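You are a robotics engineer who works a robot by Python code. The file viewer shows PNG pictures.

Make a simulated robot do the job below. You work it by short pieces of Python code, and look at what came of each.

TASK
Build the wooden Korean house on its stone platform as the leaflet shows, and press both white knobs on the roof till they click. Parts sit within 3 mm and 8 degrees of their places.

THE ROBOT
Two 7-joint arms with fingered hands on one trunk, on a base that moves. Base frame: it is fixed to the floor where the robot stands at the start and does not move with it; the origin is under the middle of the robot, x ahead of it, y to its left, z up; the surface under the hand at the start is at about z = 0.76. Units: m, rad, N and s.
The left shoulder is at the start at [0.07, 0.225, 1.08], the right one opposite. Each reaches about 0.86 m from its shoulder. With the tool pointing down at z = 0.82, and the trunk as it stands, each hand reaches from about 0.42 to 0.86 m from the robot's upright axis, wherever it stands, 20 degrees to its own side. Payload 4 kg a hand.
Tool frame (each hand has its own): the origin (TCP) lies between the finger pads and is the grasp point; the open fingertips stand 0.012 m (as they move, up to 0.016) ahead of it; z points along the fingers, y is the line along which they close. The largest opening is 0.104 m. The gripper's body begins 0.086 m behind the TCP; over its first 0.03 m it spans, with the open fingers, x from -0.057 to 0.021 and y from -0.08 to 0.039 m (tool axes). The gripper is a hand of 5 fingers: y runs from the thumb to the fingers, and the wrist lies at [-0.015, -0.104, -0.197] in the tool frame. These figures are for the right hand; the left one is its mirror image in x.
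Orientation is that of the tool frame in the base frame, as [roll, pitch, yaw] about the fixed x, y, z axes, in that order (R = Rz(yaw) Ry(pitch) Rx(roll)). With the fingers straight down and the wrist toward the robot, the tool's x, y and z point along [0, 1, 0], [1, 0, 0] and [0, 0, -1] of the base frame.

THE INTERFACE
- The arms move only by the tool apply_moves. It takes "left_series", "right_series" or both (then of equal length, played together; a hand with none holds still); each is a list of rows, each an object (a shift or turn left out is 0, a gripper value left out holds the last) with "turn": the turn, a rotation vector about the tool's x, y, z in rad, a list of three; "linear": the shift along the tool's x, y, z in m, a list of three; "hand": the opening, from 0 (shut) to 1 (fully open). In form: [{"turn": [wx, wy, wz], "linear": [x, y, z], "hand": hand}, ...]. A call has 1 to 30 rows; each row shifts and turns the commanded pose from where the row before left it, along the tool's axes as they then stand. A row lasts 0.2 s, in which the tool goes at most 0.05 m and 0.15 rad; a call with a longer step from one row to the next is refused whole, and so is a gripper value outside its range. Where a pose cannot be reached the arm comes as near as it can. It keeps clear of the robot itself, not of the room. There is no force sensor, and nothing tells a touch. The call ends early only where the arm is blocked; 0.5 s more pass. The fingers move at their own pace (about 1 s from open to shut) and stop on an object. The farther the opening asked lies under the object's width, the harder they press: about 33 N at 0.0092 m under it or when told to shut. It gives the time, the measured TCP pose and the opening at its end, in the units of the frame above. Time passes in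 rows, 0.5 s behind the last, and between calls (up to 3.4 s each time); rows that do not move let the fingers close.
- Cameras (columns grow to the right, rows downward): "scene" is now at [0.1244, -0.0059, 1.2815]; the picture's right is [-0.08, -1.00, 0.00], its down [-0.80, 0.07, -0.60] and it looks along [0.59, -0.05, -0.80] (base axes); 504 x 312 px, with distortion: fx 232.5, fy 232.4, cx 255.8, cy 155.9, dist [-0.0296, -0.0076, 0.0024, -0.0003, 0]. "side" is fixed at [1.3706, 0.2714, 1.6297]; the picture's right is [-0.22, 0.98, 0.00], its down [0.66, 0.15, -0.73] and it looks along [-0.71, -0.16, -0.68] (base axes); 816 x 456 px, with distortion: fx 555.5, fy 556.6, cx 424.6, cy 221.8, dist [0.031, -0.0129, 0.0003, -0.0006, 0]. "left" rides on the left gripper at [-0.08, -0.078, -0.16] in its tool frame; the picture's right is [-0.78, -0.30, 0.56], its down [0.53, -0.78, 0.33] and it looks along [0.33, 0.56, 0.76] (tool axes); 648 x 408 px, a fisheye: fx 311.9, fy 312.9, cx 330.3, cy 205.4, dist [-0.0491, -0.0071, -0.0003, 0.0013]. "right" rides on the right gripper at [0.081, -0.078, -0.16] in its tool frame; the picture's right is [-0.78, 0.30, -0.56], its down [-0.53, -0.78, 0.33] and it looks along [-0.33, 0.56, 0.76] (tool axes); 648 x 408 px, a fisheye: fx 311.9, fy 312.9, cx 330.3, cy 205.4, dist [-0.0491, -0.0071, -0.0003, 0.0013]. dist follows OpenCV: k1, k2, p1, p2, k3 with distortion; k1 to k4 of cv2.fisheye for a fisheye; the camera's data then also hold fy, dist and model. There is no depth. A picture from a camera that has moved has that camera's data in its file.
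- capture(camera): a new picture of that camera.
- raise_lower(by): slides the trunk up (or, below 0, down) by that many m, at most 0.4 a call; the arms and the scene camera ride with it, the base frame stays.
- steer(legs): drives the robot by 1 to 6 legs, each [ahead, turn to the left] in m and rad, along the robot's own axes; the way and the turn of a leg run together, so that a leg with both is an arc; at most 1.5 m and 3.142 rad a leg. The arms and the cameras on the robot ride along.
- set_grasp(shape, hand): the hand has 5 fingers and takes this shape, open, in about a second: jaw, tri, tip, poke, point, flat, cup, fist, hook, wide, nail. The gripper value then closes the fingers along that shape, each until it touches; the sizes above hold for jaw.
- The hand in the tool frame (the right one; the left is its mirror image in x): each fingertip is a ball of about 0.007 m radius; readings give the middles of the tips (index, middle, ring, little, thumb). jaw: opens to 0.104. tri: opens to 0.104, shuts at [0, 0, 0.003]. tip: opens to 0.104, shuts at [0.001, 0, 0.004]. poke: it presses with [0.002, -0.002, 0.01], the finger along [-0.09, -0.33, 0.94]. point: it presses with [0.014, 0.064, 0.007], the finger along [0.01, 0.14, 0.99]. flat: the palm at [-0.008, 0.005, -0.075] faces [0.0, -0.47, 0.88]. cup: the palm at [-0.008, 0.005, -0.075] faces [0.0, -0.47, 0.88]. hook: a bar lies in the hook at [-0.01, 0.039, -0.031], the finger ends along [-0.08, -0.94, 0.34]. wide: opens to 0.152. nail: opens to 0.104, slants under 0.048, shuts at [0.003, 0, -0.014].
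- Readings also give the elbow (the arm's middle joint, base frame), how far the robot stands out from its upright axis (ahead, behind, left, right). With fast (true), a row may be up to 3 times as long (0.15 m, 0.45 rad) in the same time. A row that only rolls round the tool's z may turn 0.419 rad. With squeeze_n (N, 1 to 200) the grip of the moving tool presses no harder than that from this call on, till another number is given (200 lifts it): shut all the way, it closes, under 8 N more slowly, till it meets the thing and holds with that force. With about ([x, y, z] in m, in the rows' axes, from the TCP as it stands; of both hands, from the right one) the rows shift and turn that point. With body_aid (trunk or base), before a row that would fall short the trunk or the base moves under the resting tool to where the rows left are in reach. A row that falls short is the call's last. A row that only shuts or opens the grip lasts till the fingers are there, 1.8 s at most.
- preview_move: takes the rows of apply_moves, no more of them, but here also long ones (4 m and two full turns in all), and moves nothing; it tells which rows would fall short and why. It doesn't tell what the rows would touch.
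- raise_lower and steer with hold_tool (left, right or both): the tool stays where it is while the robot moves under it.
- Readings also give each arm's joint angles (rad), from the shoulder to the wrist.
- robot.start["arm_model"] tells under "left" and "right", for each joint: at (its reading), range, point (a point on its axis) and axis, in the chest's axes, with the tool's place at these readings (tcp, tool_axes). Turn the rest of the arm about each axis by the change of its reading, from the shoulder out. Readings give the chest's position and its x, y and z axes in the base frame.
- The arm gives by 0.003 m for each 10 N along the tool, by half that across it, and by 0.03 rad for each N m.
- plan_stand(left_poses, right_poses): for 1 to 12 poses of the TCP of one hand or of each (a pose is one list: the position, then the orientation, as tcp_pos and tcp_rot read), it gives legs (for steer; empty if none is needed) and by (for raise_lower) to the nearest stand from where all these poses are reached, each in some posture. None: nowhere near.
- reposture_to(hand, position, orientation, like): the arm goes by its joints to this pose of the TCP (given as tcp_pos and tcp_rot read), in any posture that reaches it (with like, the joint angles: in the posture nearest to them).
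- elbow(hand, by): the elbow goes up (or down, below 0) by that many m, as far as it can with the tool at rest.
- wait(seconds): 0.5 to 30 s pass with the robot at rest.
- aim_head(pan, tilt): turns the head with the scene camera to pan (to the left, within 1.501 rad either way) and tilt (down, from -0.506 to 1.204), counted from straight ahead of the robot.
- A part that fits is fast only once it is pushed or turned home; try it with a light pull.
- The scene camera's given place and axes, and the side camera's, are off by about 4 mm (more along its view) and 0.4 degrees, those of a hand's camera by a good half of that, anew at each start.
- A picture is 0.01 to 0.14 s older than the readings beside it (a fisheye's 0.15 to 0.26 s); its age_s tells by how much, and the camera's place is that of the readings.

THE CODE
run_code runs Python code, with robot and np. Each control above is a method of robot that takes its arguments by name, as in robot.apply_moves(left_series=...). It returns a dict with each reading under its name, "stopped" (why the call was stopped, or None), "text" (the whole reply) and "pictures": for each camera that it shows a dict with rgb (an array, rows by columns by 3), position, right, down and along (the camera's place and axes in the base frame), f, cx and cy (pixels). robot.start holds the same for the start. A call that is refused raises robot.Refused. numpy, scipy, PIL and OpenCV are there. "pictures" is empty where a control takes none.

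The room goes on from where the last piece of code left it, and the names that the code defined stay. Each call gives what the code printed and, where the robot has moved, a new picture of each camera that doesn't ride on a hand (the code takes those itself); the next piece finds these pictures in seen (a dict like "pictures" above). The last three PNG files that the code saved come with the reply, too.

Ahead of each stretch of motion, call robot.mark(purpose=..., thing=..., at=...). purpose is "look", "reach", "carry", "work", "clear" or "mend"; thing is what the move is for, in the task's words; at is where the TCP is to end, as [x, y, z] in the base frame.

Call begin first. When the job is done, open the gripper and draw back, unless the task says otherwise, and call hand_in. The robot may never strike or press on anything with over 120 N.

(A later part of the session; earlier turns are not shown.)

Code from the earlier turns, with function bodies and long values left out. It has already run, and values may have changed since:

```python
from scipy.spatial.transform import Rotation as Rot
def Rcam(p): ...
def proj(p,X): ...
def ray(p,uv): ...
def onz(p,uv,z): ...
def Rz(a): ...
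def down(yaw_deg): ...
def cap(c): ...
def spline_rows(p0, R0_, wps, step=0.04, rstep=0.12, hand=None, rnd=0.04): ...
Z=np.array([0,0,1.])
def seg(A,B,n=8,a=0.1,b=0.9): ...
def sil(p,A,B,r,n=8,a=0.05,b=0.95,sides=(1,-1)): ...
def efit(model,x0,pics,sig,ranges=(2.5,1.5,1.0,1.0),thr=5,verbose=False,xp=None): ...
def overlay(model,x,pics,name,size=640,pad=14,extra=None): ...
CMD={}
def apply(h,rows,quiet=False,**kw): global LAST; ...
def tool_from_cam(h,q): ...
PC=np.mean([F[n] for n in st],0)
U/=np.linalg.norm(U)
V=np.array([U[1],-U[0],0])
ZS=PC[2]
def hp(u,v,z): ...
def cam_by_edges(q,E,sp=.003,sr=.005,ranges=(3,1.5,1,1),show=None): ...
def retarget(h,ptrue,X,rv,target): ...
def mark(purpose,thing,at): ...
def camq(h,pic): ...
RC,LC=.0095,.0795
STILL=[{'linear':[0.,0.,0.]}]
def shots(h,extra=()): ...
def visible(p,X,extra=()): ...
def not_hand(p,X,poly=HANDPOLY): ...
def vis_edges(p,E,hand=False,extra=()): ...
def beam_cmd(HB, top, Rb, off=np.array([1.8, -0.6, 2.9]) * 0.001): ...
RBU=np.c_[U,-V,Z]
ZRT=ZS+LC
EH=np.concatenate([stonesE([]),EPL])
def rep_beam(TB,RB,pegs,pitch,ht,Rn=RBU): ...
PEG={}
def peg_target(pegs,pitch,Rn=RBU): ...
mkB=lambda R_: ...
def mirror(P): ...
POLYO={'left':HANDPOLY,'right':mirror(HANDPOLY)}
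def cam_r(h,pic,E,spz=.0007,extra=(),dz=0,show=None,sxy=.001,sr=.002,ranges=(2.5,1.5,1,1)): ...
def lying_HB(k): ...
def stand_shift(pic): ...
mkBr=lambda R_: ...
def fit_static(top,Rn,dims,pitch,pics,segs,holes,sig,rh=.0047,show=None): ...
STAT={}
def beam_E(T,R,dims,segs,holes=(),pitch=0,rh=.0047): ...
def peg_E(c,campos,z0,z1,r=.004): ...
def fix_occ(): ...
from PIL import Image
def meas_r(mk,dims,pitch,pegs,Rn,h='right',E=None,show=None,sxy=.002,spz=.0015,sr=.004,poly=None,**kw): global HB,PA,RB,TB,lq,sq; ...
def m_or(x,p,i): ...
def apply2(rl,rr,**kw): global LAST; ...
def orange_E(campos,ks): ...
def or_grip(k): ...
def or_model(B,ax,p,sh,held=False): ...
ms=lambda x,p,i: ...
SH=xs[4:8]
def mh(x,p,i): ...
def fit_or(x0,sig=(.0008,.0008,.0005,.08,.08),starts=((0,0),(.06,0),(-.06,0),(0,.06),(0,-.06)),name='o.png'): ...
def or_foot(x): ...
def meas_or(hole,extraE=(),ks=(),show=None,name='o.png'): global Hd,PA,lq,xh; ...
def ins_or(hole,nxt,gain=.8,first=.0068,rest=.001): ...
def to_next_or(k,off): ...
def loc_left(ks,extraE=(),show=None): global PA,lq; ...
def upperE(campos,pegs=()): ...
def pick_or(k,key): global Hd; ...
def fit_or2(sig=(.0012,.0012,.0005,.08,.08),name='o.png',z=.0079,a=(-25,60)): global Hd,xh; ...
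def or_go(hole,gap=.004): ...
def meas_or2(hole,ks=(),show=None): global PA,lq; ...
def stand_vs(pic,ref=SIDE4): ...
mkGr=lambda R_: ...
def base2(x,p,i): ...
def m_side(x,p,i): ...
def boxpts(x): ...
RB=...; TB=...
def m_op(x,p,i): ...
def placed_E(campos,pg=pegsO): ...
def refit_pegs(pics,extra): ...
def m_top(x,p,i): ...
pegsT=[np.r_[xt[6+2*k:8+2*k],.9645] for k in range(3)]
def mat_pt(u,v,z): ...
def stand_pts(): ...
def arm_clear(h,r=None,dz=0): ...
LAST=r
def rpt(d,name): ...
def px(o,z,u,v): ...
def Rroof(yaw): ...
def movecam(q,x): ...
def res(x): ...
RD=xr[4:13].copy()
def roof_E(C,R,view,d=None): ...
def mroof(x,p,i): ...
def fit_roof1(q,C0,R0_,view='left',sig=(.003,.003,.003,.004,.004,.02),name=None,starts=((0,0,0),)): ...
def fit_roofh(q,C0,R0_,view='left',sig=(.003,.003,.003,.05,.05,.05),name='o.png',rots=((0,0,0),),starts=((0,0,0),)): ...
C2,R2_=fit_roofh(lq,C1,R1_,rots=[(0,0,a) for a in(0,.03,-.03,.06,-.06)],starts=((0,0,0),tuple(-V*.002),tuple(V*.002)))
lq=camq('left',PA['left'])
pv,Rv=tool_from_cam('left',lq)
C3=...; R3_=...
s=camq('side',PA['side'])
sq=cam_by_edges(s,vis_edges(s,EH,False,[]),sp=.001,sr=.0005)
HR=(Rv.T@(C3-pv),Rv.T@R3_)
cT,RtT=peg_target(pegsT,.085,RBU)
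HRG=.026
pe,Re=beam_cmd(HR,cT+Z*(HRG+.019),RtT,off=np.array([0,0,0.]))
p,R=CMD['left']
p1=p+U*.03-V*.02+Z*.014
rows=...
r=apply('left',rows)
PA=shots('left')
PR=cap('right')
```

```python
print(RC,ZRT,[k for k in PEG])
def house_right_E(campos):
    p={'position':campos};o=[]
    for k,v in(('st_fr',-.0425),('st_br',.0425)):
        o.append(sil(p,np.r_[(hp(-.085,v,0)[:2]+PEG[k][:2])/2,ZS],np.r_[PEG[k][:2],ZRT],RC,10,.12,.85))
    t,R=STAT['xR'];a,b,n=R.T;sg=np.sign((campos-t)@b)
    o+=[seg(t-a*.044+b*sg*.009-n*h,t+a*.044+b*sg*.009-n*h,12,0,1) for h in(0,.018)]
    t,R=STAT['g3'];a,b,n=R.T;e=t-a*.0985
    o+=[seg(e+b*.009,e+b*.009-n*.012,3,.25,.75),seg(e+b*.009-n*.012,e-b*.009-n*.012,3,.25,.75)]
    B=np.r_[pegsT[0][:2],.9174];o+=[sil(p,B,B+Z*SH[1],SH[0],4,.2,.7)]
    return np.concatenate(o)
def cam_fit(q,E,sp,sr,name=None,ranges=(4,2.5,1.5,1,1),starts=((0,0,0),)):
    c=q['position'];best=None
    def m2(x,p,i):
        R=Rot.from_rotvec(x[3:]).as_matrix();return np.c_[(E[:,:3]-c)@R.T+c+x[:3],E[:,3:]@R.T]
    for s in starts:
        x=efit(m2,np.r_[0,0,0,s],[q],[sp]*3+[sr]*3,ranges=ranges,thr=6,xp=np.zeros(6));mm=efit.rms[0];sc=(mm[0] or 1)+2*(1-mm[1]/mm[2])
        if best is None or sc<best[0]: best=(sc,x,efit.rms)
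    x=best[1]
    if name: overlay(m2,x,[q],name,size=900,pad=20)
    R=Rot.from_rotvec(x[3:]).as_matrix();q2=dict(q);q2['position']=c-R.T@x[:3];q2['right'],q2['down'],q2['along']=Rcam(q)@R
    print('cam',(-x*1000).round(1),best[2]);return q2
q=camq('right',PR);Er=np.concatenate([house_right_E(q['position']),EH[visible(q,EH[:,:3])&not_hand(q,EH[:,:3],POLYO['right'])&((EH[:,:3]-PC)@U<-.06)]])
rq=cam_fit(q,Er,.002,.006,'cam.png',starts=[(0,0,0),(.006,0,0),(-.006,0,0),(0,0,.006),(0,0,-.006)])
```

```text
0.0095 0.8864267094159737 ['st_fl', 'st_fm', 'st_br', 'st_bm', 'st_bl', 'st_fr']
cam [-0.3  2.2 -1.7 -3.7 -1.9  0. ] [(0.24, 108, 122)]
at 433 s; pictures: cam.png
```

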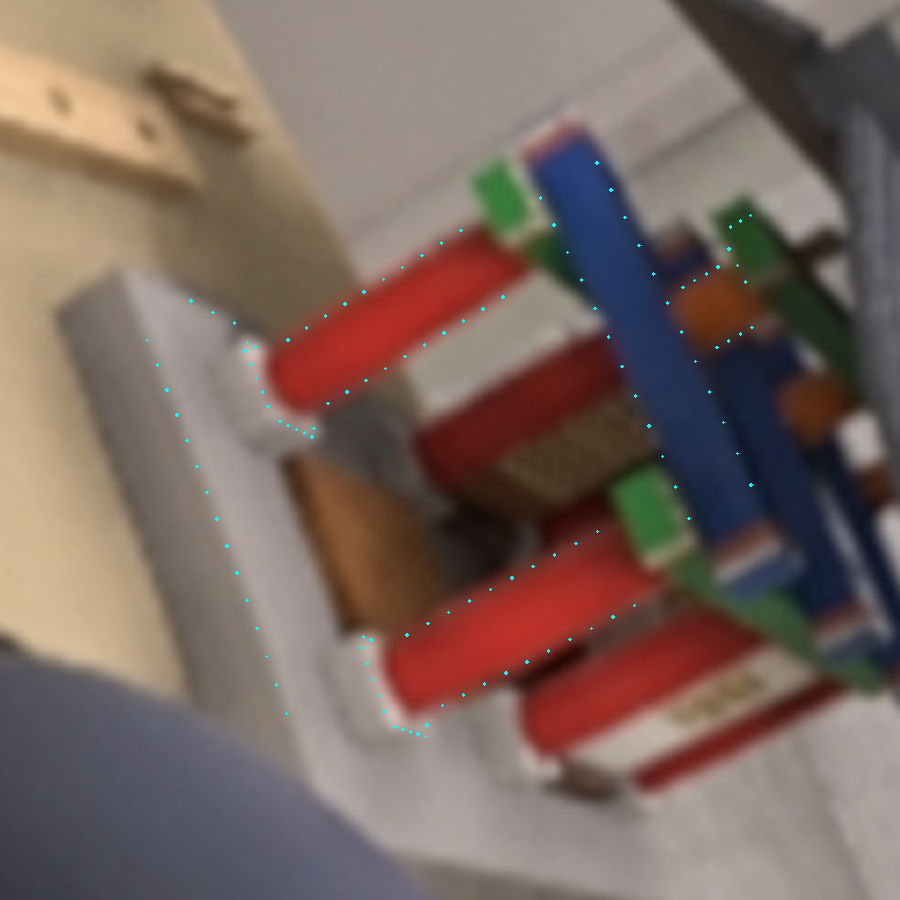

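```python
def house_right_E(campos):
    p={'position':campos};o=[]
    for k,v in(('st_fr',-.0425),('st_br',.0425)):
        o.append(sil(p,np.r_[(hp(-.085,v,0)[:2]+PEG[k][:2])/2,ZS],np.r_[PEG[k][:2],ZRT],RC,10,.12,.85))
    t,R=STAT['xR'];a,b,n=R.T;sg=np.sign((campos-t)@b)
    o+=[seg(t-a*.044+b*sg*.009-n*.018,t+a*.044+b*sg*.009-n*.018,12,0,1),seg(t+a*.018-b*sg*.009,t+a*.05-b*sg*.009,5,0,1)]
    for k in('g3','gf'):
        t,R=STAT[k];e=t-U*.106;b=-V;n=Z
        o+=[seg(e+b*.009,e+b*.009-n*.012,3,.25,.75),seg(e+b*.009-n*.012,e-b*.009-n*.012,3,.25,.75)]
    B=np.r_[pegsT[0][:2],.9174];o+=[sil(p,B,B+Z*SH[1],SH[0],4,.2,.7)]
    return np.concatenate(o)
def roofR_E(C,R,p):
    w,Lr,Hr,Ls,hs,E,D,pa,ph=RD;a,b,n=R.T;P=lambda i,j,k: C+a*i+b*j+n*k
    return np.concatenate([seg(P(-Lr,w,0),P(-Lr,w,-.013),5,.15,.9),seg(P(-Lr,w,0),P(-Lr,-w,0),5,.15,.85),seg(P(-Lr,w,0),P(-.03,w,0),8,.1,1),seg(P(Lr,-w,0),P(Lr,-w,-.014),3,.25,.75),seg(P(-Lr,-w,-hs+.001),P(-.03,-w,-hs+.001),0+2,.4,.6)[:0]])
def cams_roof(show=False):
    global PA,PR,lq,sq,rq,pv,Rv
    PA=shots('left');PR=cap('right');q=camq('right',PR)
    Er=np.concatenate([house_right_E(q['position']),EH[visible(q,EH[:,:3])&not_hand(q,EH[:,:3],POLYO['right'])&((EH[:,:3]-PC)@U<-.06)]])
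    rq=cam_fit(q,Er,.002,.006,'cam.png' if show else None,starts=[(0,0,0),(.004,.002,0)])
    s=camq('side',PA['side']);rb=[(hp(0,0,CMD['left'][0][2]-.03),np.array([U,V,Z]),np.array([.14,.104,.03]))]
    sq=cam_by_edges(s,vis_edges(s,EH,False,rb),sp=.001,sr=.0005);print('side',cam_by_edges.info)
    lq=camq('left',PA['left']);pv,Rv=tool_from_cam('left',lq)
cams_roof(True)
Cl,Rl=fit_roofh(lq,pv+Rv@HR[0],Rv@HR[1],rots=[(0,b,a) for a in np.arange(-.12,.061,.02) for b in(0,.03,-.03)],starts=((0,0,0),tuple(U*.002)))
print('in tool',Rv.T@(Cl-pv)*1000,'world',np.degrees(Rot.from_matrix(RBU.T@Rl).as_rotvec()).round(2));rep_beam(Cl,Rl,pegsT,.085,HRG,RBU)
```

```text
cam [ 0.7  1.6 -1.3 -4.1  1.1  0.7] [(0.26, 114, 121)]
side cam shift [-0.1 -0.3  0.4] turn [-0.   0.1  0.1] [(0.1, 62, 71)]
roof fit [ 1.4  2.6 -0.3] [ 0.25 -1.88 -6.24] [(0.11, 58, 59)] sd [0.2 0.1 0.2 4.7 7.  2.8]
in tool [ 0.69582929 -1.24327609 -1.69238153] world [ 0.22 -1.92 -7.12]
hole -1 off U,V (mm) 4.23 -7.19 above peg top 16.0
hole 0 off U,V (mm) 3.99 2.25 above peg top 18.9
hole 1 off U,V (mm) 3.61 12.29 above peg top 21.7
roll,pitch,yaw deg [ 0.22 -1.92 -7.12]
at 433 s; pictures: cam.png, o.png
```

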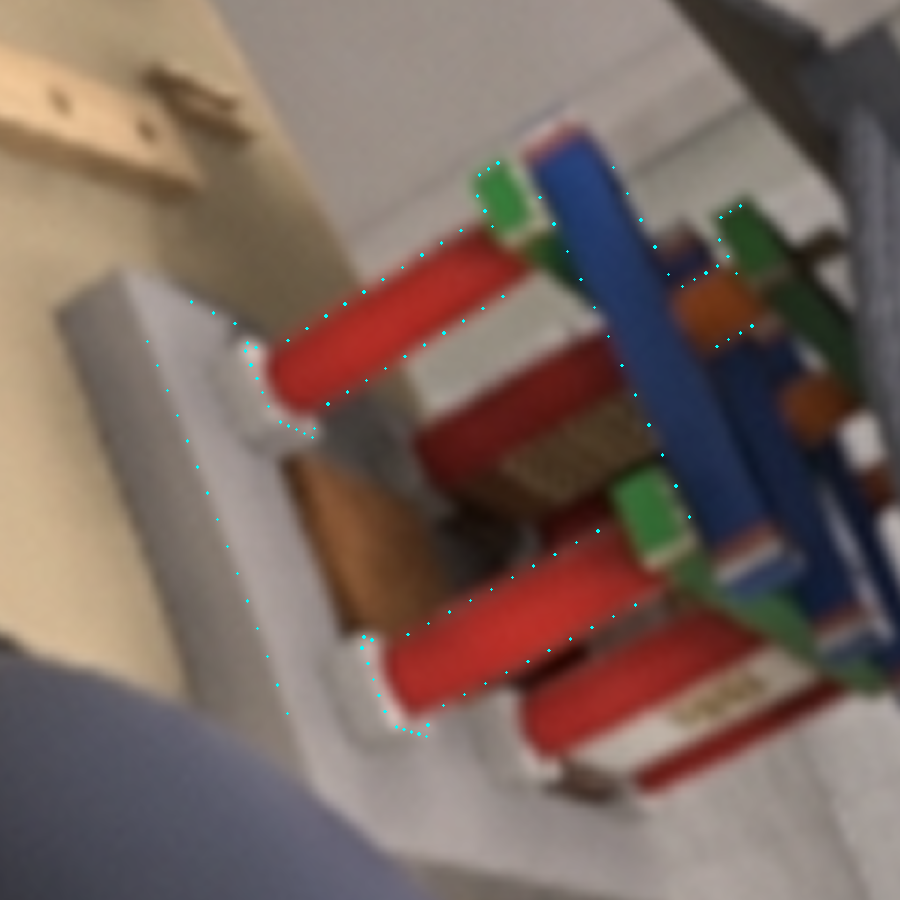

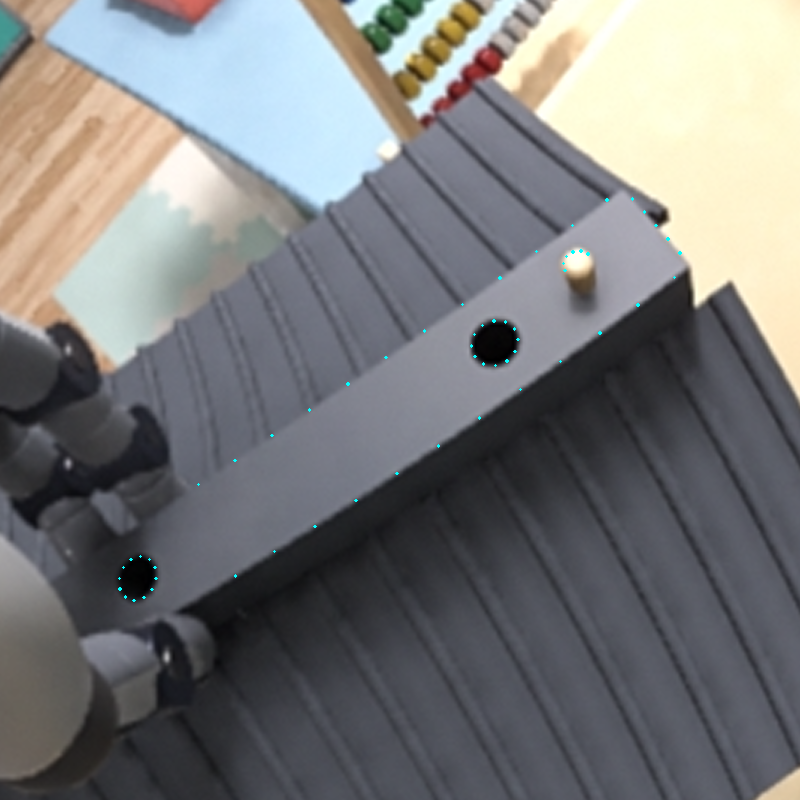

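```python
def fit_roof3(C0,R0_,name='o.png'):
    global TB,RB,HR
    views=['side','left','right']
    def m(x,p,i):
        R=Rot.from_rotvec(x[3:6]).as_matrix()@R0_
        if i==2: return roofR_E(x[:3],R,p)
        if i==1: return roof_E(x[:3]+x[6:9],Rot.from_rotvec(x[9:12]).as_matrix()@R,'left')
        return roof_E(x[:3],R,'side')
    x0=np.r_[C0,np.zeros(9)];best=None
    for s in((0,0,0),(.002,0,0),(-.002,0,0),(0,.002,0),(0,-.002,0)):
        x=efit(m,x0+np.r_[s,0,0,0,-np.array(s),0,0,0],[sq,lq,rq],[.01]*3+[.05]*3+[.0015]*3+[.005]*3,ranges=(2.5,1.5,1,1),thr=4,xp=x0);sc=sum((q[0] or 1)+2*(1-q[1]/q[2]) for q in efit.rms)
        if best is None or sc<best[0]: best=(sc,x,efit.rms,efit.sd)
    x=best[1];print('joint',((x-x0)*1000).round(1),best[2],'sd',(best[3][:6]*1000).round(1))
    if name: overlay(m,x,[sq,lq,rq],name,size=620,pad=12)
    TB=x[:3];RB=Rot.from_rotvec(x[3:6]).as_matrix()@R0_;rep_beam(TB,RB,pegsT,.085,HRG,RBU);return x
HR=(Rv.T@(Cl-pv),Rv.T@Rl)
xj=fit_roof3(Cl,Rl)
```

```text
joint [ -1.1  -0.6  -0.1  -7.4 -11.    2.7   1.2   0.5   0.1   2.9   2.3  -2.6] [(0.09, 67, 68), (0.11, 58, 59), (0.39, 21, 21)] sd [0.2 0.1 0.2 4.2 5.6 1.4]
hole -1 off U,V (mm) 3.11 -7.32 above peg top 15.9
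hole 0 off U,V (mm) 2.9 1.86 above peg top 18.7
hole 1 off U,V (mm) 2.55 11.64 above peg top 21.6
roll,pitch,yaw deg [-0.54 -1.89 -6.96]
at 433 s; pictures: o.png
```

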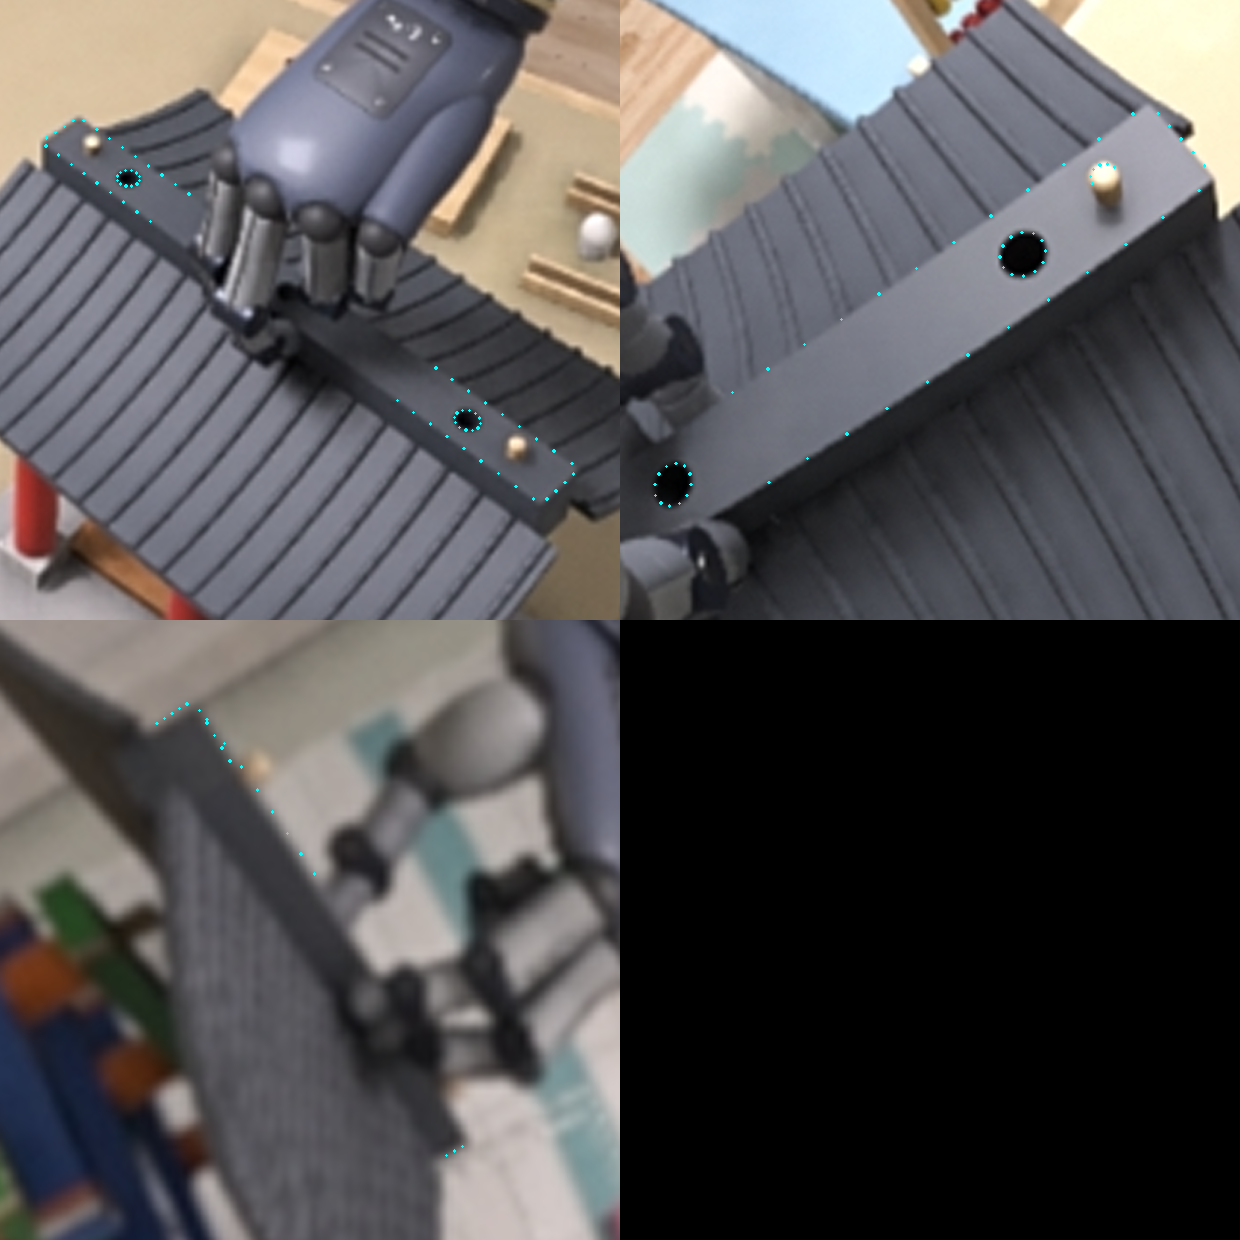

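```python
def roof_go(gap,gy=1.,gp=1.,gt=.85,rstep=.02,step=.004):
    bot=TB-RB[:,2]*HRG;rv=Rot.from_matrix(RB@RtT.T).as_rotvec();rv[2]*=gy;rv[:2]*=gp;t_=cT+Z*gap;t_[:2]+=(1-gt)*(bot-cT)[:2]
    p,R=CMD['left'];p2,R2=retarget('left',pv+dpv,bot,rv,t_);mark('carry','roof',p2)
    return apply('left',spline_rows(p,R,[(p2,R2)],step=step,rstep=rstep,rnd=0)+STILL+STILL)
def meas_roof(wide=False,name='o.png'):
    global HR,dpv
    cams_roof();old=HR
    Cl,Rl=fit_roofh(lq,pv+Rv@HR[0],Rv@HR[1],name=None,rots=[(0,b,a) for a in np.arange(-.1,.101,.02) for b in((0,.03,-.03) if not wide else (0,.03,-.03,.06,-.06,.1,-.1))])
    HR=(Rv.T@(Cl-pv),Rv.T@Rl);print('in tool',(HR[0]*1000).round(1),LAST['left_fingertips'][:2],LAST['left_fingertips'][4])
    x=fit_roof3(Cl,Rl,name);dpv=-x[6:9]
dpv=-xj[6:9]
r=roof_go(.009,gy=.85);meas_roof()
```

```text
t 435.4 cmd [0.8177 0.2693 0.9979] dev(mm) [ 1.5 -0.1  0.7] rot(mrad) [ 4. -0. -8.] open 0.0122 stopped None q [1.18, 0.37, -1.25, 1.31, 1.2, -0.94, -0.03]
cam [ 0.4  1.2 -1.6 -3.3  0.8  0.3] [(0.28, 107, 121)]
side cam shift [-0.2 -0.2  0.1] turn [-0.   0.1  0. ] [(0.1, 54, 69)]
roof fit [-0.2  1.3  1.2] [-1.76  2.53  4.27] [(0.21, 35, 59)] sd [ 0.3  0.1  0.4 10.3 13.7  5.6]
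in tool [ 1.7 -2.1 -2.9] [[-0.011, 0.0104, 0.0034], [0.0042, 0.0148, 0.0034]] [0.0061, -0.016, 0.0025]
joint [ 0.3 -1.2  0.1  9.1  5.7 -2.  -0.4  1.2  0.  -2.5  0.6  3.6] [(0.26, 35, 68), (0.2, 34, 59), (0.1, 14, 21)] sd [ 0.4  0.3  0.4  5.8 11.1  2.9]
hole -1 off U,V (mm) -1.72 3.62 above peg top 11.4
hole 0 off U,V (mm) -1.38 -0.79 above peg top 8.4
hole 1 off U,V (mm) -1.17 -4.61 above peg top 5.3
roll,pitch,yaw deg [-0.35  2.07  2.24]
at 435 s; pictures: scene, side, o.png
```

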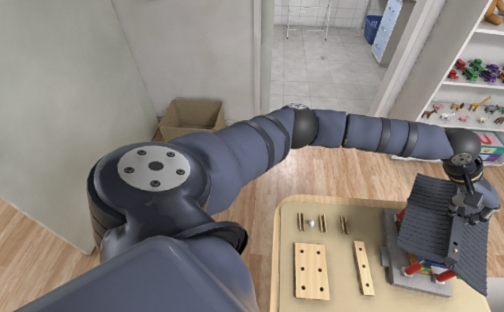

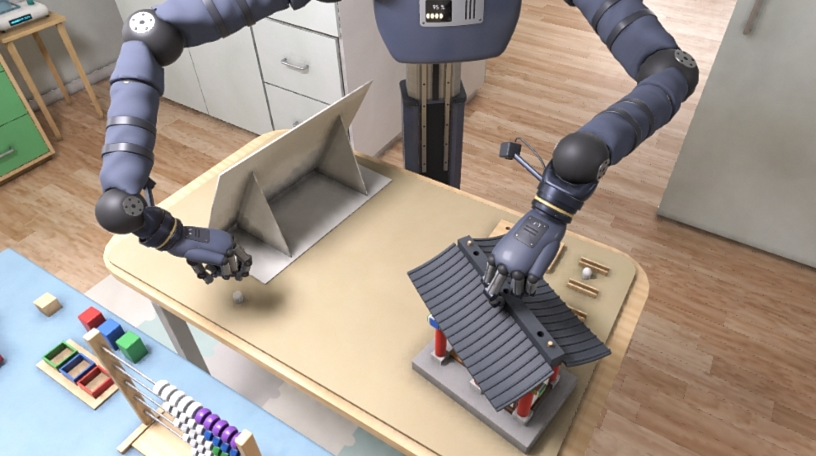

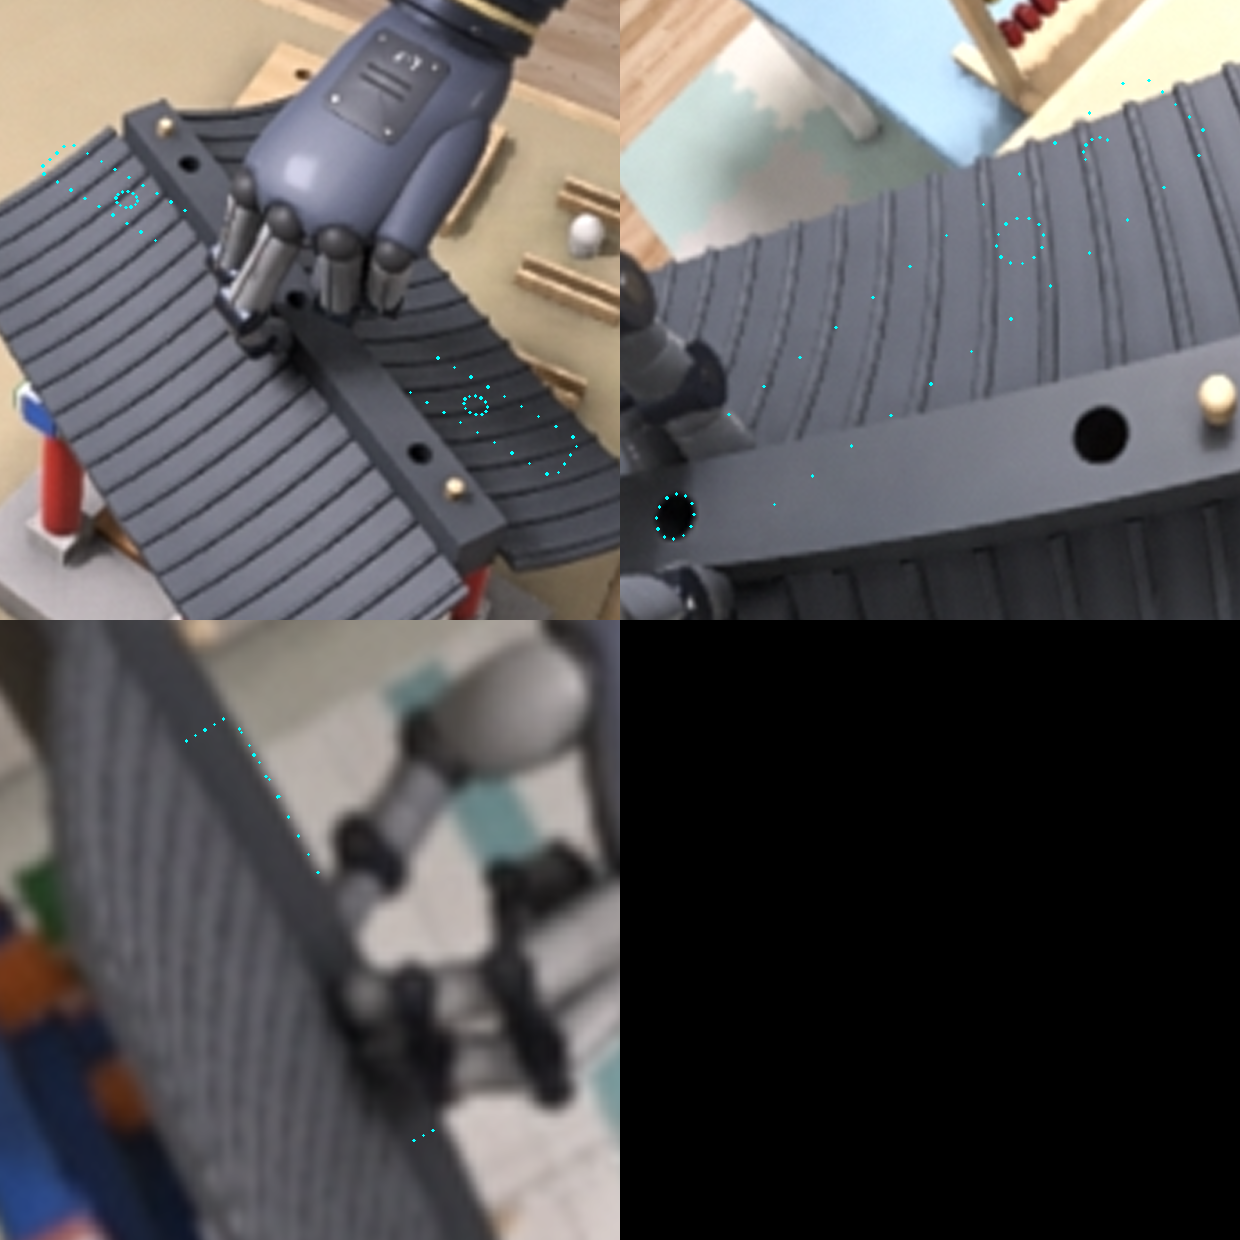

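```python
def meas_roof(guess=0,name='o.png',span=.1):
    global HR,dpv
    cams_roof()
    Cl,Rl=fit_roofh(lq,pv+Rv@HR[0],Rz(np.radians(guess))@Rv@HR[1],name=None,sig=(.003,.003,.003,.05,.05,.3),rots=[(0,b,a) for a in np.arange(-span,span+.001,.025) for b in(0,.035,-.035)])
    HR=(Rv.T@(Cl-pv),Rv.T@Rl);t=np.array(LAST['left_fingertips'])[[0,1,4]];print('in tool',(HR[0]*1000).round(1),'yaw in hand',np.degrees(np.arctan2(-HR[1][1,0],HR[1][0,0])).round(1),(t*1000).tolist())
    x=fit_roof3(Cl,Rl,name);dpv=-x[6:9]
meas_roof(-24)
Image.fromarray(PR['rgb'][20:220,410:640]).resize((1150,1000),Image.BICUBIC).save('r.png')
Image.fromarray(PA['left']['rgb'][170:340,240:420]).resize((1080,1020),Image.BICUBIC).save('l.png')
```

```text
cam [ 0.6  1.5 -1.7 -3.4  1.   0.4] [(0.3, 106, 121)]
side cam shift [-0.3 -0.3  0. ] turn [-0.  0.  0.] [(0.1, 54, 69)]
roof fit [ 0.4  0.1 -0.5] [ 2.8  -0.75 -2.76] [(0.19, 59, 59)] sd [0.1 0.1 0.2 7.5 8.6 1.8]
in tool [ 2.  -1.8 -2.4] yaw in hand -20.9 [[-11.0, 10.4, 3.4], [4.2, 14.8, 3.4], [6.1000000000000005, -16.0, 2.5]]
joint [  1.8   2.    2.8 -17.2 -35.9  17.8  -1.9  -2.   -2.5   0.7   2.2 -12.3] [(0.12, 48, 68), (0.19, 57, 59), (0.16, 21, 21)] sd [0.2 0.2 0.2 7.7 6.1 2. ]
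hole -1 off U,V (mm) 9.57 -33.71 above peg top 11.5
hole 0 off U,V (mm) 3.0 -0.98 above peg top 10.5
hole 1 off U,V (mm) -3.71 32.36 above peg top 9.5
roll,pitch,yaw deg [ -0.04   0.7  -23.46]
at 435 s; pictures: o.png, r.png, l.png
```

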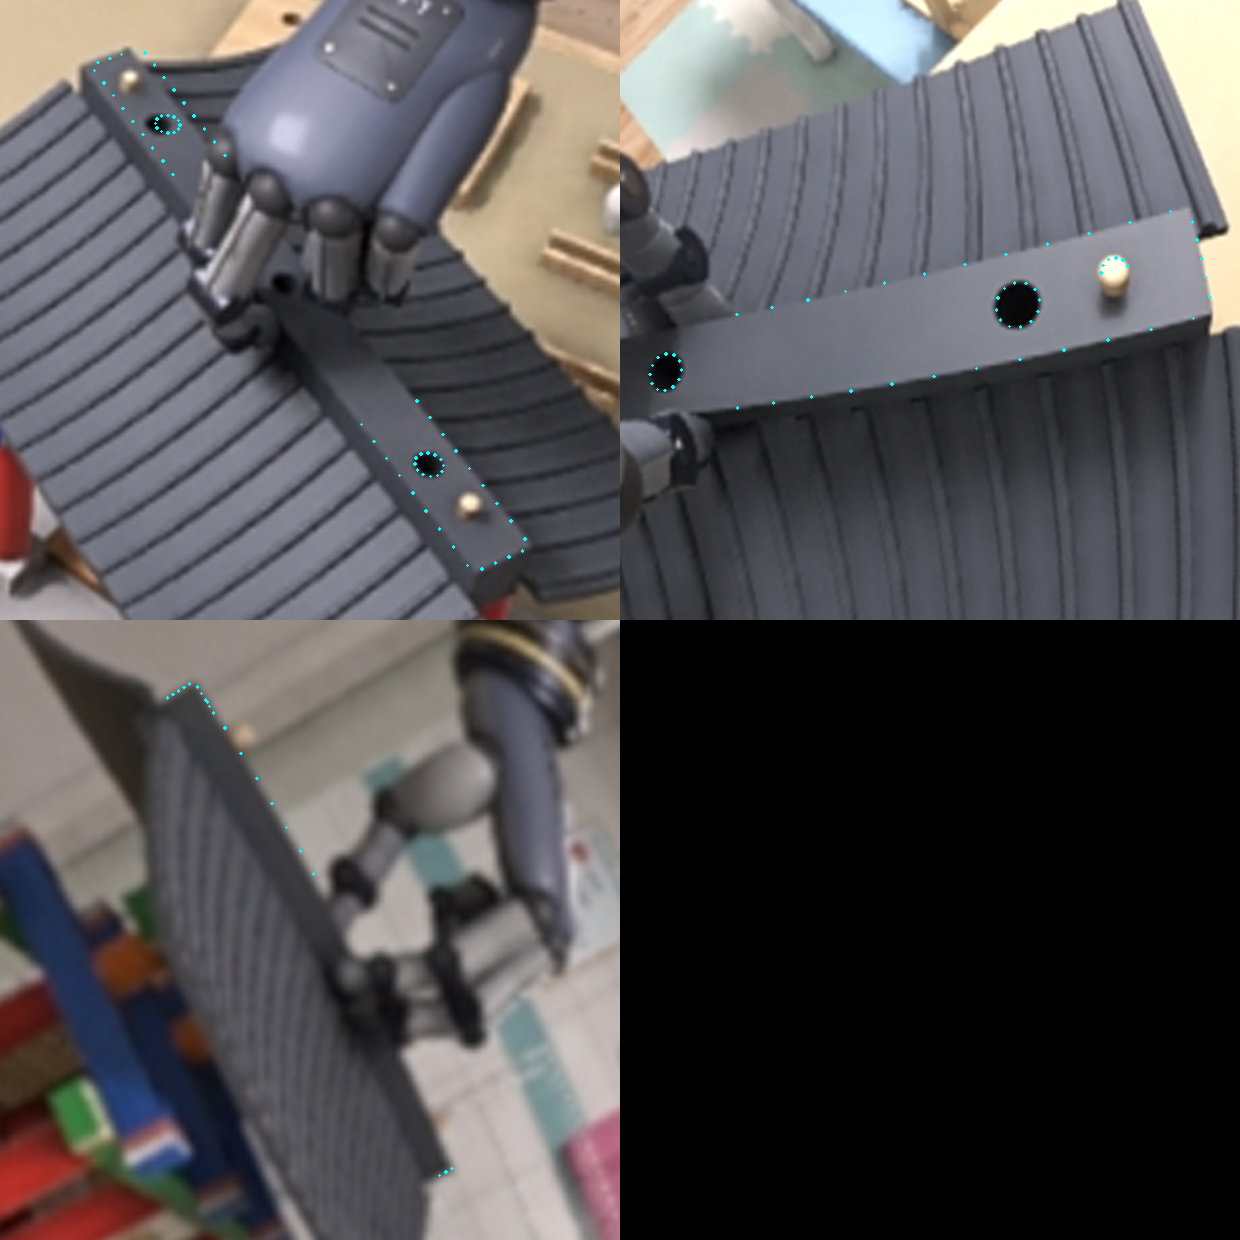

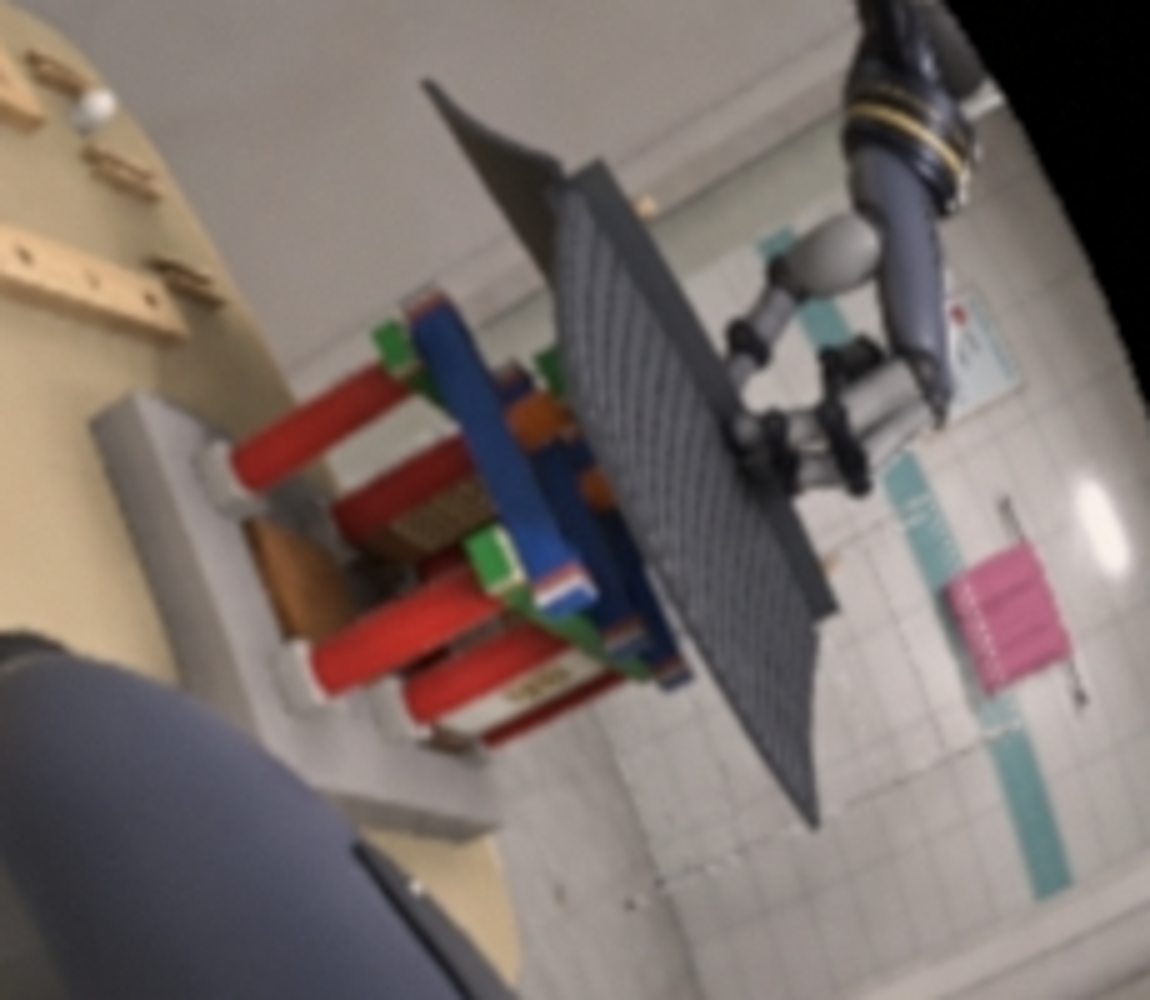

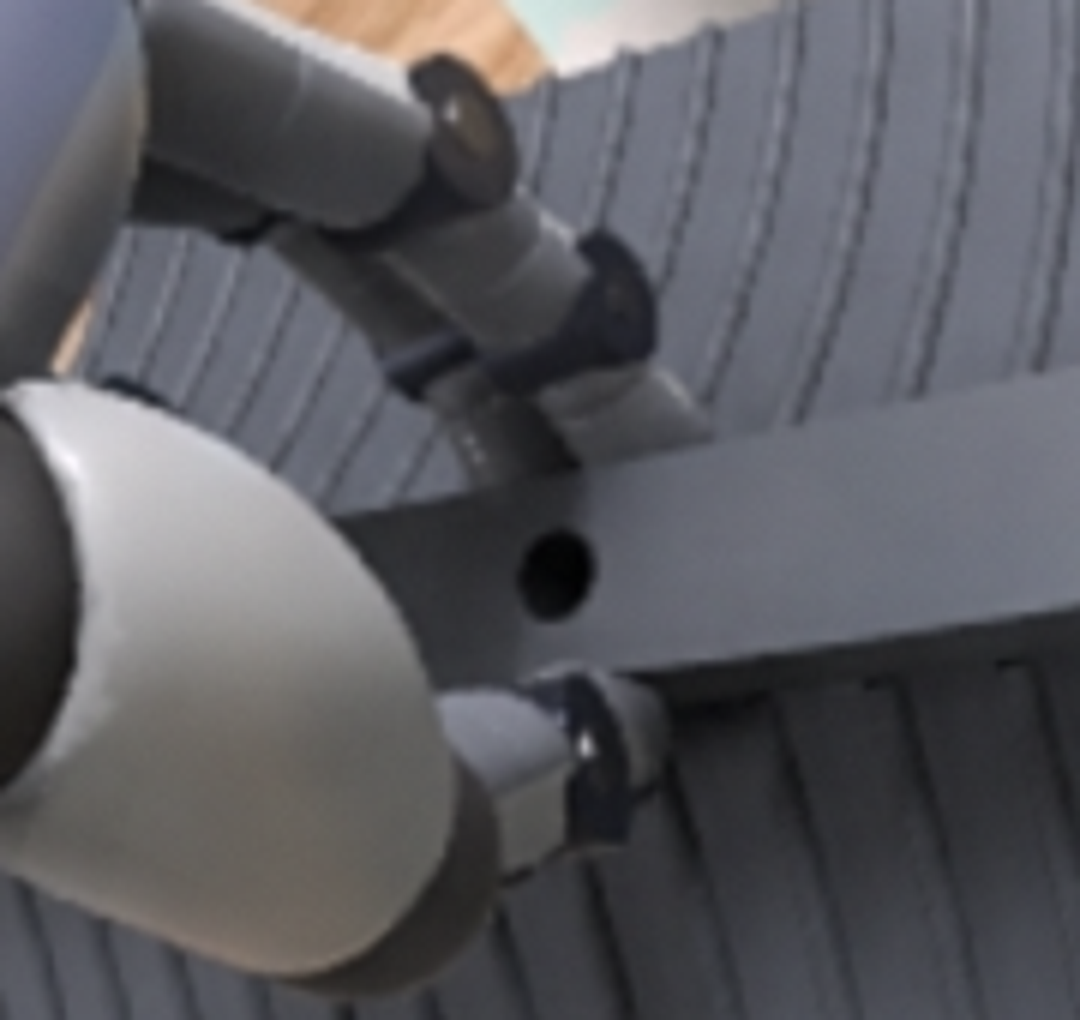

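```python
mark('mend','roof',CMD['left'][0])
r=apply('left',[{'linear':[0.,0.,0.],'hand':0.}]+STILL*3,squeeze_n=11);print(r['left_fingertips'])
t=np.array(r['left_fingertips']);g_=np.degrees(np.arctan2((t[0,0]+t[1,0])/2-t[4,0],(t[0,1]+t[1,1])/2-t[4,1]));print('finger line',g_)
meas_roof(21+g_*1.15,span=.125)
```

```text
t 436.7 cmd [0.8177 0.2693 0.9979] dev(mm) [ 1.6 -0.1  0.6] rot(mrad) [ 4. -0. -8.] open 0.0160 stopped None q [1.18, 0.37, -1.25, 1.31, 1.2, -0.94, -0.03]
[[-0.009, 0.0144, 0.0043], [0.009, 0.0124, 0.0039], [0.0257, -0.0041, -0.066], [0.0371, -0.0045, -0.0706], [-0.0023, -0.0172, 0.0025]]
finger line 4.298462903765622
cam [ 1.   1.2 -1.1 -4.   1.3  1.1] [(0.29, 112, 121)]
side cam shift [-0.1 -0.3  0.3] turn [-0.   0.1  0. ] [(0.09, 58, 69)]
roof fit [-1.9 -3.1 -1. ] [-1.78 -0.61  1.65] [(0.12, 59, 59)] sd [0.2 0.1 0.3 5.  7.5 3.1]
in tool [-1.7 -1.9 -1.4] yaw in hand 6.6 [[-9.0, 14.4, 4.3], [9.0, 12.4, 3.9], [-2.3, -17.2, 2.5]]
joint [  1.    1.5   0.8 -13.3   5.3 -14.7  -0.6  -1.5  -1.4   2.9  -0.1   7.6] [(0.11, 66, 68), (0.15, 58, 59), (0.09, 16, 21)] sd [0.2 0.1 0.2 3.5 6.3 1.7]
hole -1 off U,V (mm) -2.34 2.94 above peg top 10.2
hole 0 off U,V (mm) -1.99 -1.54 above peg top 7.4
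hole 1 off U,V (mm) -1.78 -5.41 above peg top 4.6
roll,pitch,yaw deg [0.03 1.88 2.28]
at 437 s; pictures: scene, side, o.png
```

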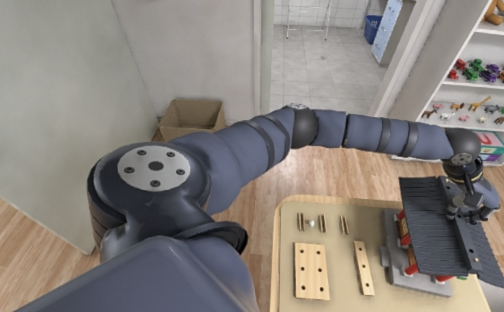

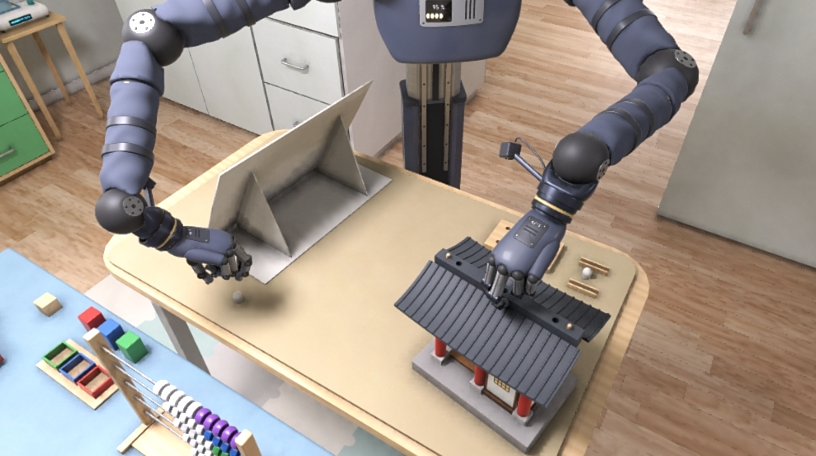

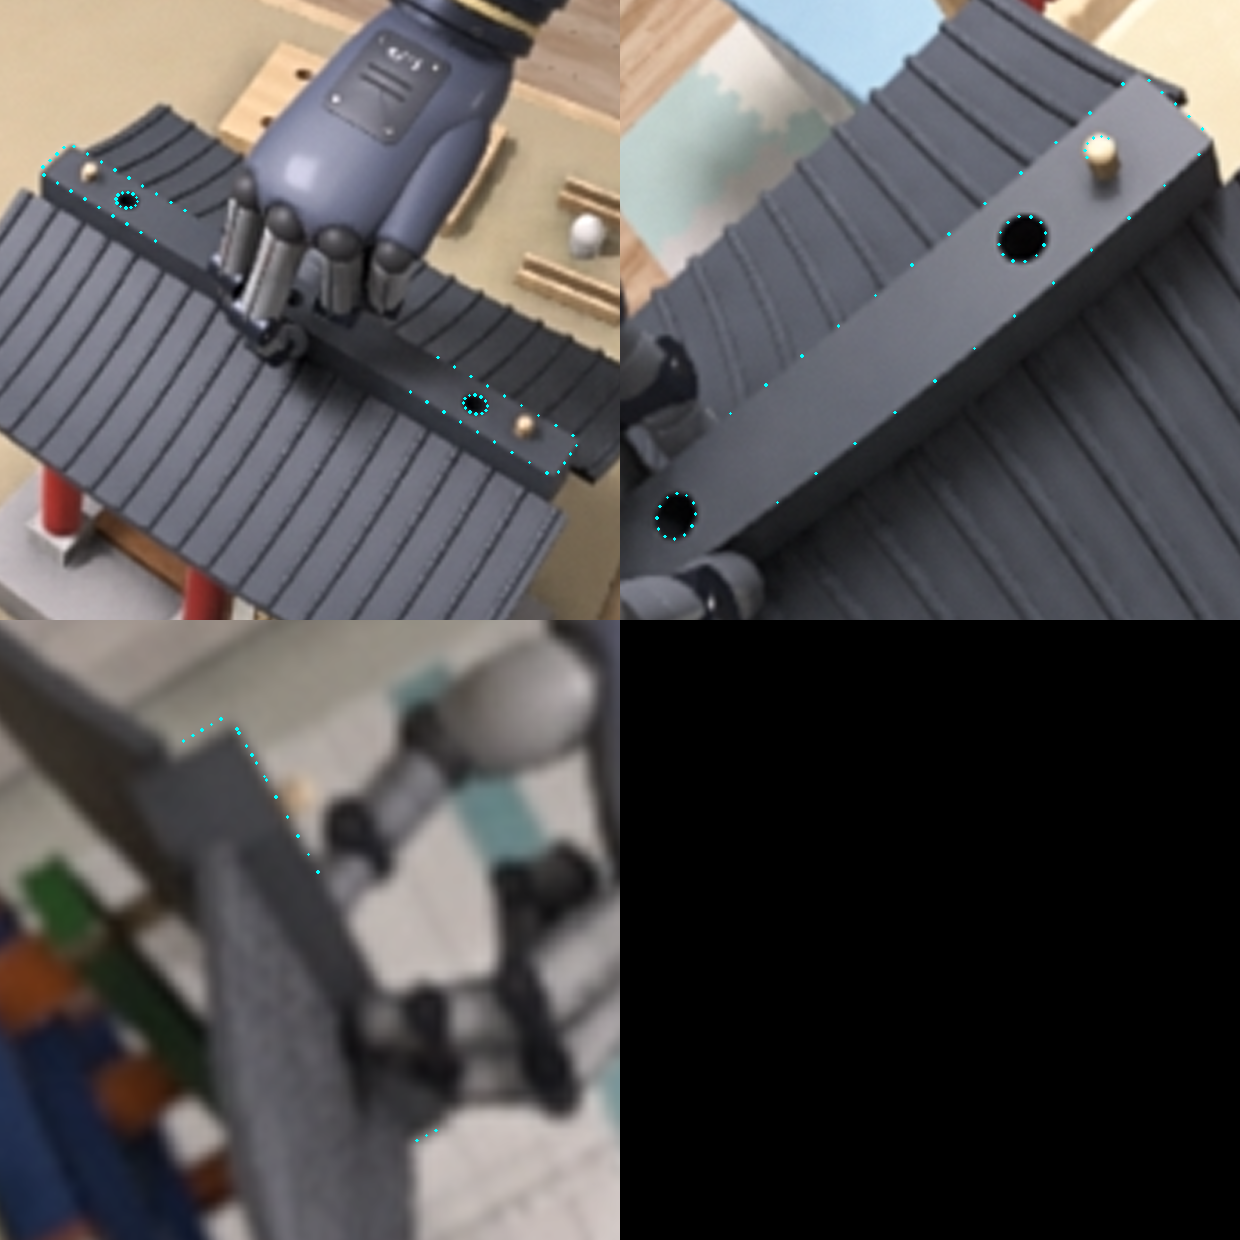

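```python
import io,contextlib
def quick_yaw():
    global HR
    q=camq('left',cap('left'));p_,R_=tool_from_cam('left',q)
    # locate the end hole as the darkest blob near its arc
    best=None
    for a in np.arange(-30,30,.5):
        Rr=R_@Rot.from_euler('z',-a,degrees=True).as_matrix()@np.diag([1,-1,-1.]);Rr=Rz(np.radians(a))@(R_@Rot.from_euler('x',2,degrees=True).as_matrix()@np.diag([1,-1,-1.]))
        uv=proj(q,np.array([p_+R_@HR[0]-Rr[:,0]*.085]))[0];v=q['rgb'][int(uv[1])-3:int(uv[1])+5,int(uv[0])-3:int(uv[0])+5].mean()
        if best is None or v<best[0]: best=(v,a,Rr)
    with contextlib.redirect_stdout(io.StringIO()):
        Cl,Rl=fit_roofh(q,p_+R_@HR[0],best[2],name=None,sig=(.003,.003,.003,.05,.05,.3),rots=[(0,b,a) for a in(0,.02,-.02) for b in(0,.035,-.035)])
    HR=(R_.T@(Cl-p_),R_.T@Rl);return np.degrees(Rot.from_matrix(RBU.T@Rl).as_rotvec()).round(2),(HR[0]*1000).round(1),efit.rms
for i in range(4):
    r=robot.wait(seconds=.7);LAST=r;print(r['time'],quick_yaw(),(np.array(r['left_fingertips'])[[0,1,4],:2]*1000).tolist())
```

```text
437.4 (array([ 0.73,  1.52, -0.99]), array([-0.8, -1.7, -1.1]), [(0.31, 24, 59)]) [[-9.0, 14.4], [8.9, 14.6], [-1.3, -18.1]]
438.1 (array([ 0.44,  1.03, -0.85]), array([-0.9, -1.8, -1.3]), [(0.2, 25, 59)]) [[-9.0, 14.4], [8.9, 14.6], [-1.3, -18.1]]
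438.8 (array([ 0.95,  1.14, -1.92]), array([-0.3, -1.5, -1.3]), [(0.22, 24, 59)]) [[-7.6, 15.7], [8.9, 14.6], [-1.3, -18.1]]
439.5 (array([ 0.95,  1.18, -1.99]), array([-0.2, -1.6, -1.4]), [(0.37, 26, 59)]) [[-8.1, 14.0], [10.200000000000001, 14.6], [0.0, -18.3]]
at 440 s; pictures: scene, side
```

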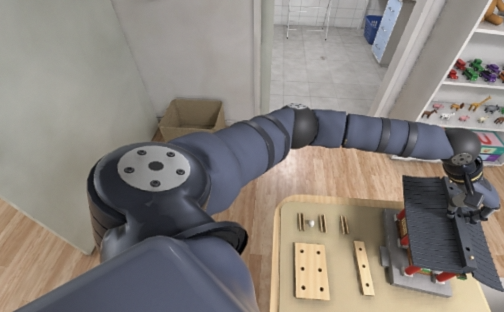

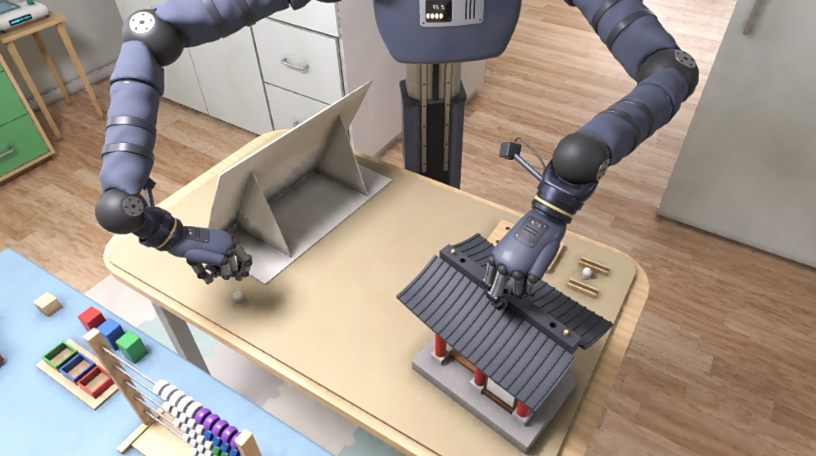

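```python
from scipy import ndimage as ndi
def roof_init(q):
    p_,R_=tool_from_cam('left',q);g=ndi.gaussian_filter(q['rgb'].astype(float).mean(2),2.2);pts=[]
    for (u0,u1,v0,v1) in((322,348,250,280),(420,490,140,250)):
        w=g[v0:v1,u0:u1];v,u=np.unravel_index(w.argmin(),w.shape);u+=u0;v+=v0
        s=g[v-9:v+10,u-9:u+10];m=np.clip((s.min()+np.median(s))/2-s,0,None);yy,xx=np.mgrid[-9:10,-9:10];m*=np.hypot(xx,yy)<8;pts.append((u+(m*xx).sum()/m.sum(),v+(m*yy).sum()/m.sum()))
    zt=(p_+R_@HR[0])[2];A=onz(q,np.array(pts[0]),zt).ravel();d=ray(q,np.array(pts[1]));d=np.array(d).ravel()[-3:];c=q['position']
    b=2*d@(c-A);cc=(c-A)@(c-A)-.085**2;B=c+d*(-b+np.sqrt(b*b-4*(d@d)*cc))/(2*d@d)
    B=onz(q,np.array(pts[1]),zt).ravel();a=(A-B)/np.linalg.norm(A-B);return A,np.c_[a,np.cross(Z,a),Z]
def meas_roof(name='o.png'):
    global HR,dpv
    cams_roof();A,Ra=roof_init(lq)
    Cl,Rl=fit_roofh(lq,A,Ra,name=None,sig=(.002,.002,.002,.04,.05,.3),rots=[(0,b,a) for a in(0,.012,-.012) for b in(0,.025,-.025,.05,-.05)])
    HR=(Rv.T@(Cl-pv),Rv.T@Rl);t=np.array(LAST['left_fingertips'])[[0,1,4]];print('in tool',(HR[0]*1000).round(1),'yaw in hand',np.degrees(np.arctan2(-HR[1][1,0],HR[1][0,0])).round(1),'left-cam world',np.degrees(Rot.from_matrix(RBU.T@Rl).as_rotvec()).round(2))
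    x=fit_roof3(Cl,Rl,name);dpv=-x[6:9]
meas_roof()
```

```text
cam [ 0.9  1.4 -1.2 -3.8  1.4  1. ] [(0.3, 111, 121)]
side cam shift [-0.1 -0.3  0.3] turn [-0.   0.1  0. ] [(0.1, 59, 69)]
roof fit [-0.4  0.5  0.1] [ 1.04  1.19 -0.24] [(0.12, 59, 59)] sd [0.1 0.1 0.2 4.5 7.2 2.7]
in tool [-0.2 -1.7 -1.5] yaw in hand 1.6 left-cam world [ 1.05  1.17 -1.96]
joint [ -0.7   1.6  -1.3 -16.2  23.1 -27.5   1.2  -1.6   0.6   4.6  -1.9  15.2] [(0.1, 67, 68), (0.2, 58, 59), (0.15, 20, 21)] sd [0.2 0.1 0.2 3.8 5.8 1.6]
hole -1 off U,V (mm) -1.85 -7.69 above peg top 9.4
hole 0 off U,V (mm) -1.64 -3.6 above peg top 5.5
hole 1 off U,V (mm) -1.57 1.1 above peg top 1.5
roll,pitch,yaw deg [ 1.78  2.61 -3.55]
at 440 s; pictures: o.png
```

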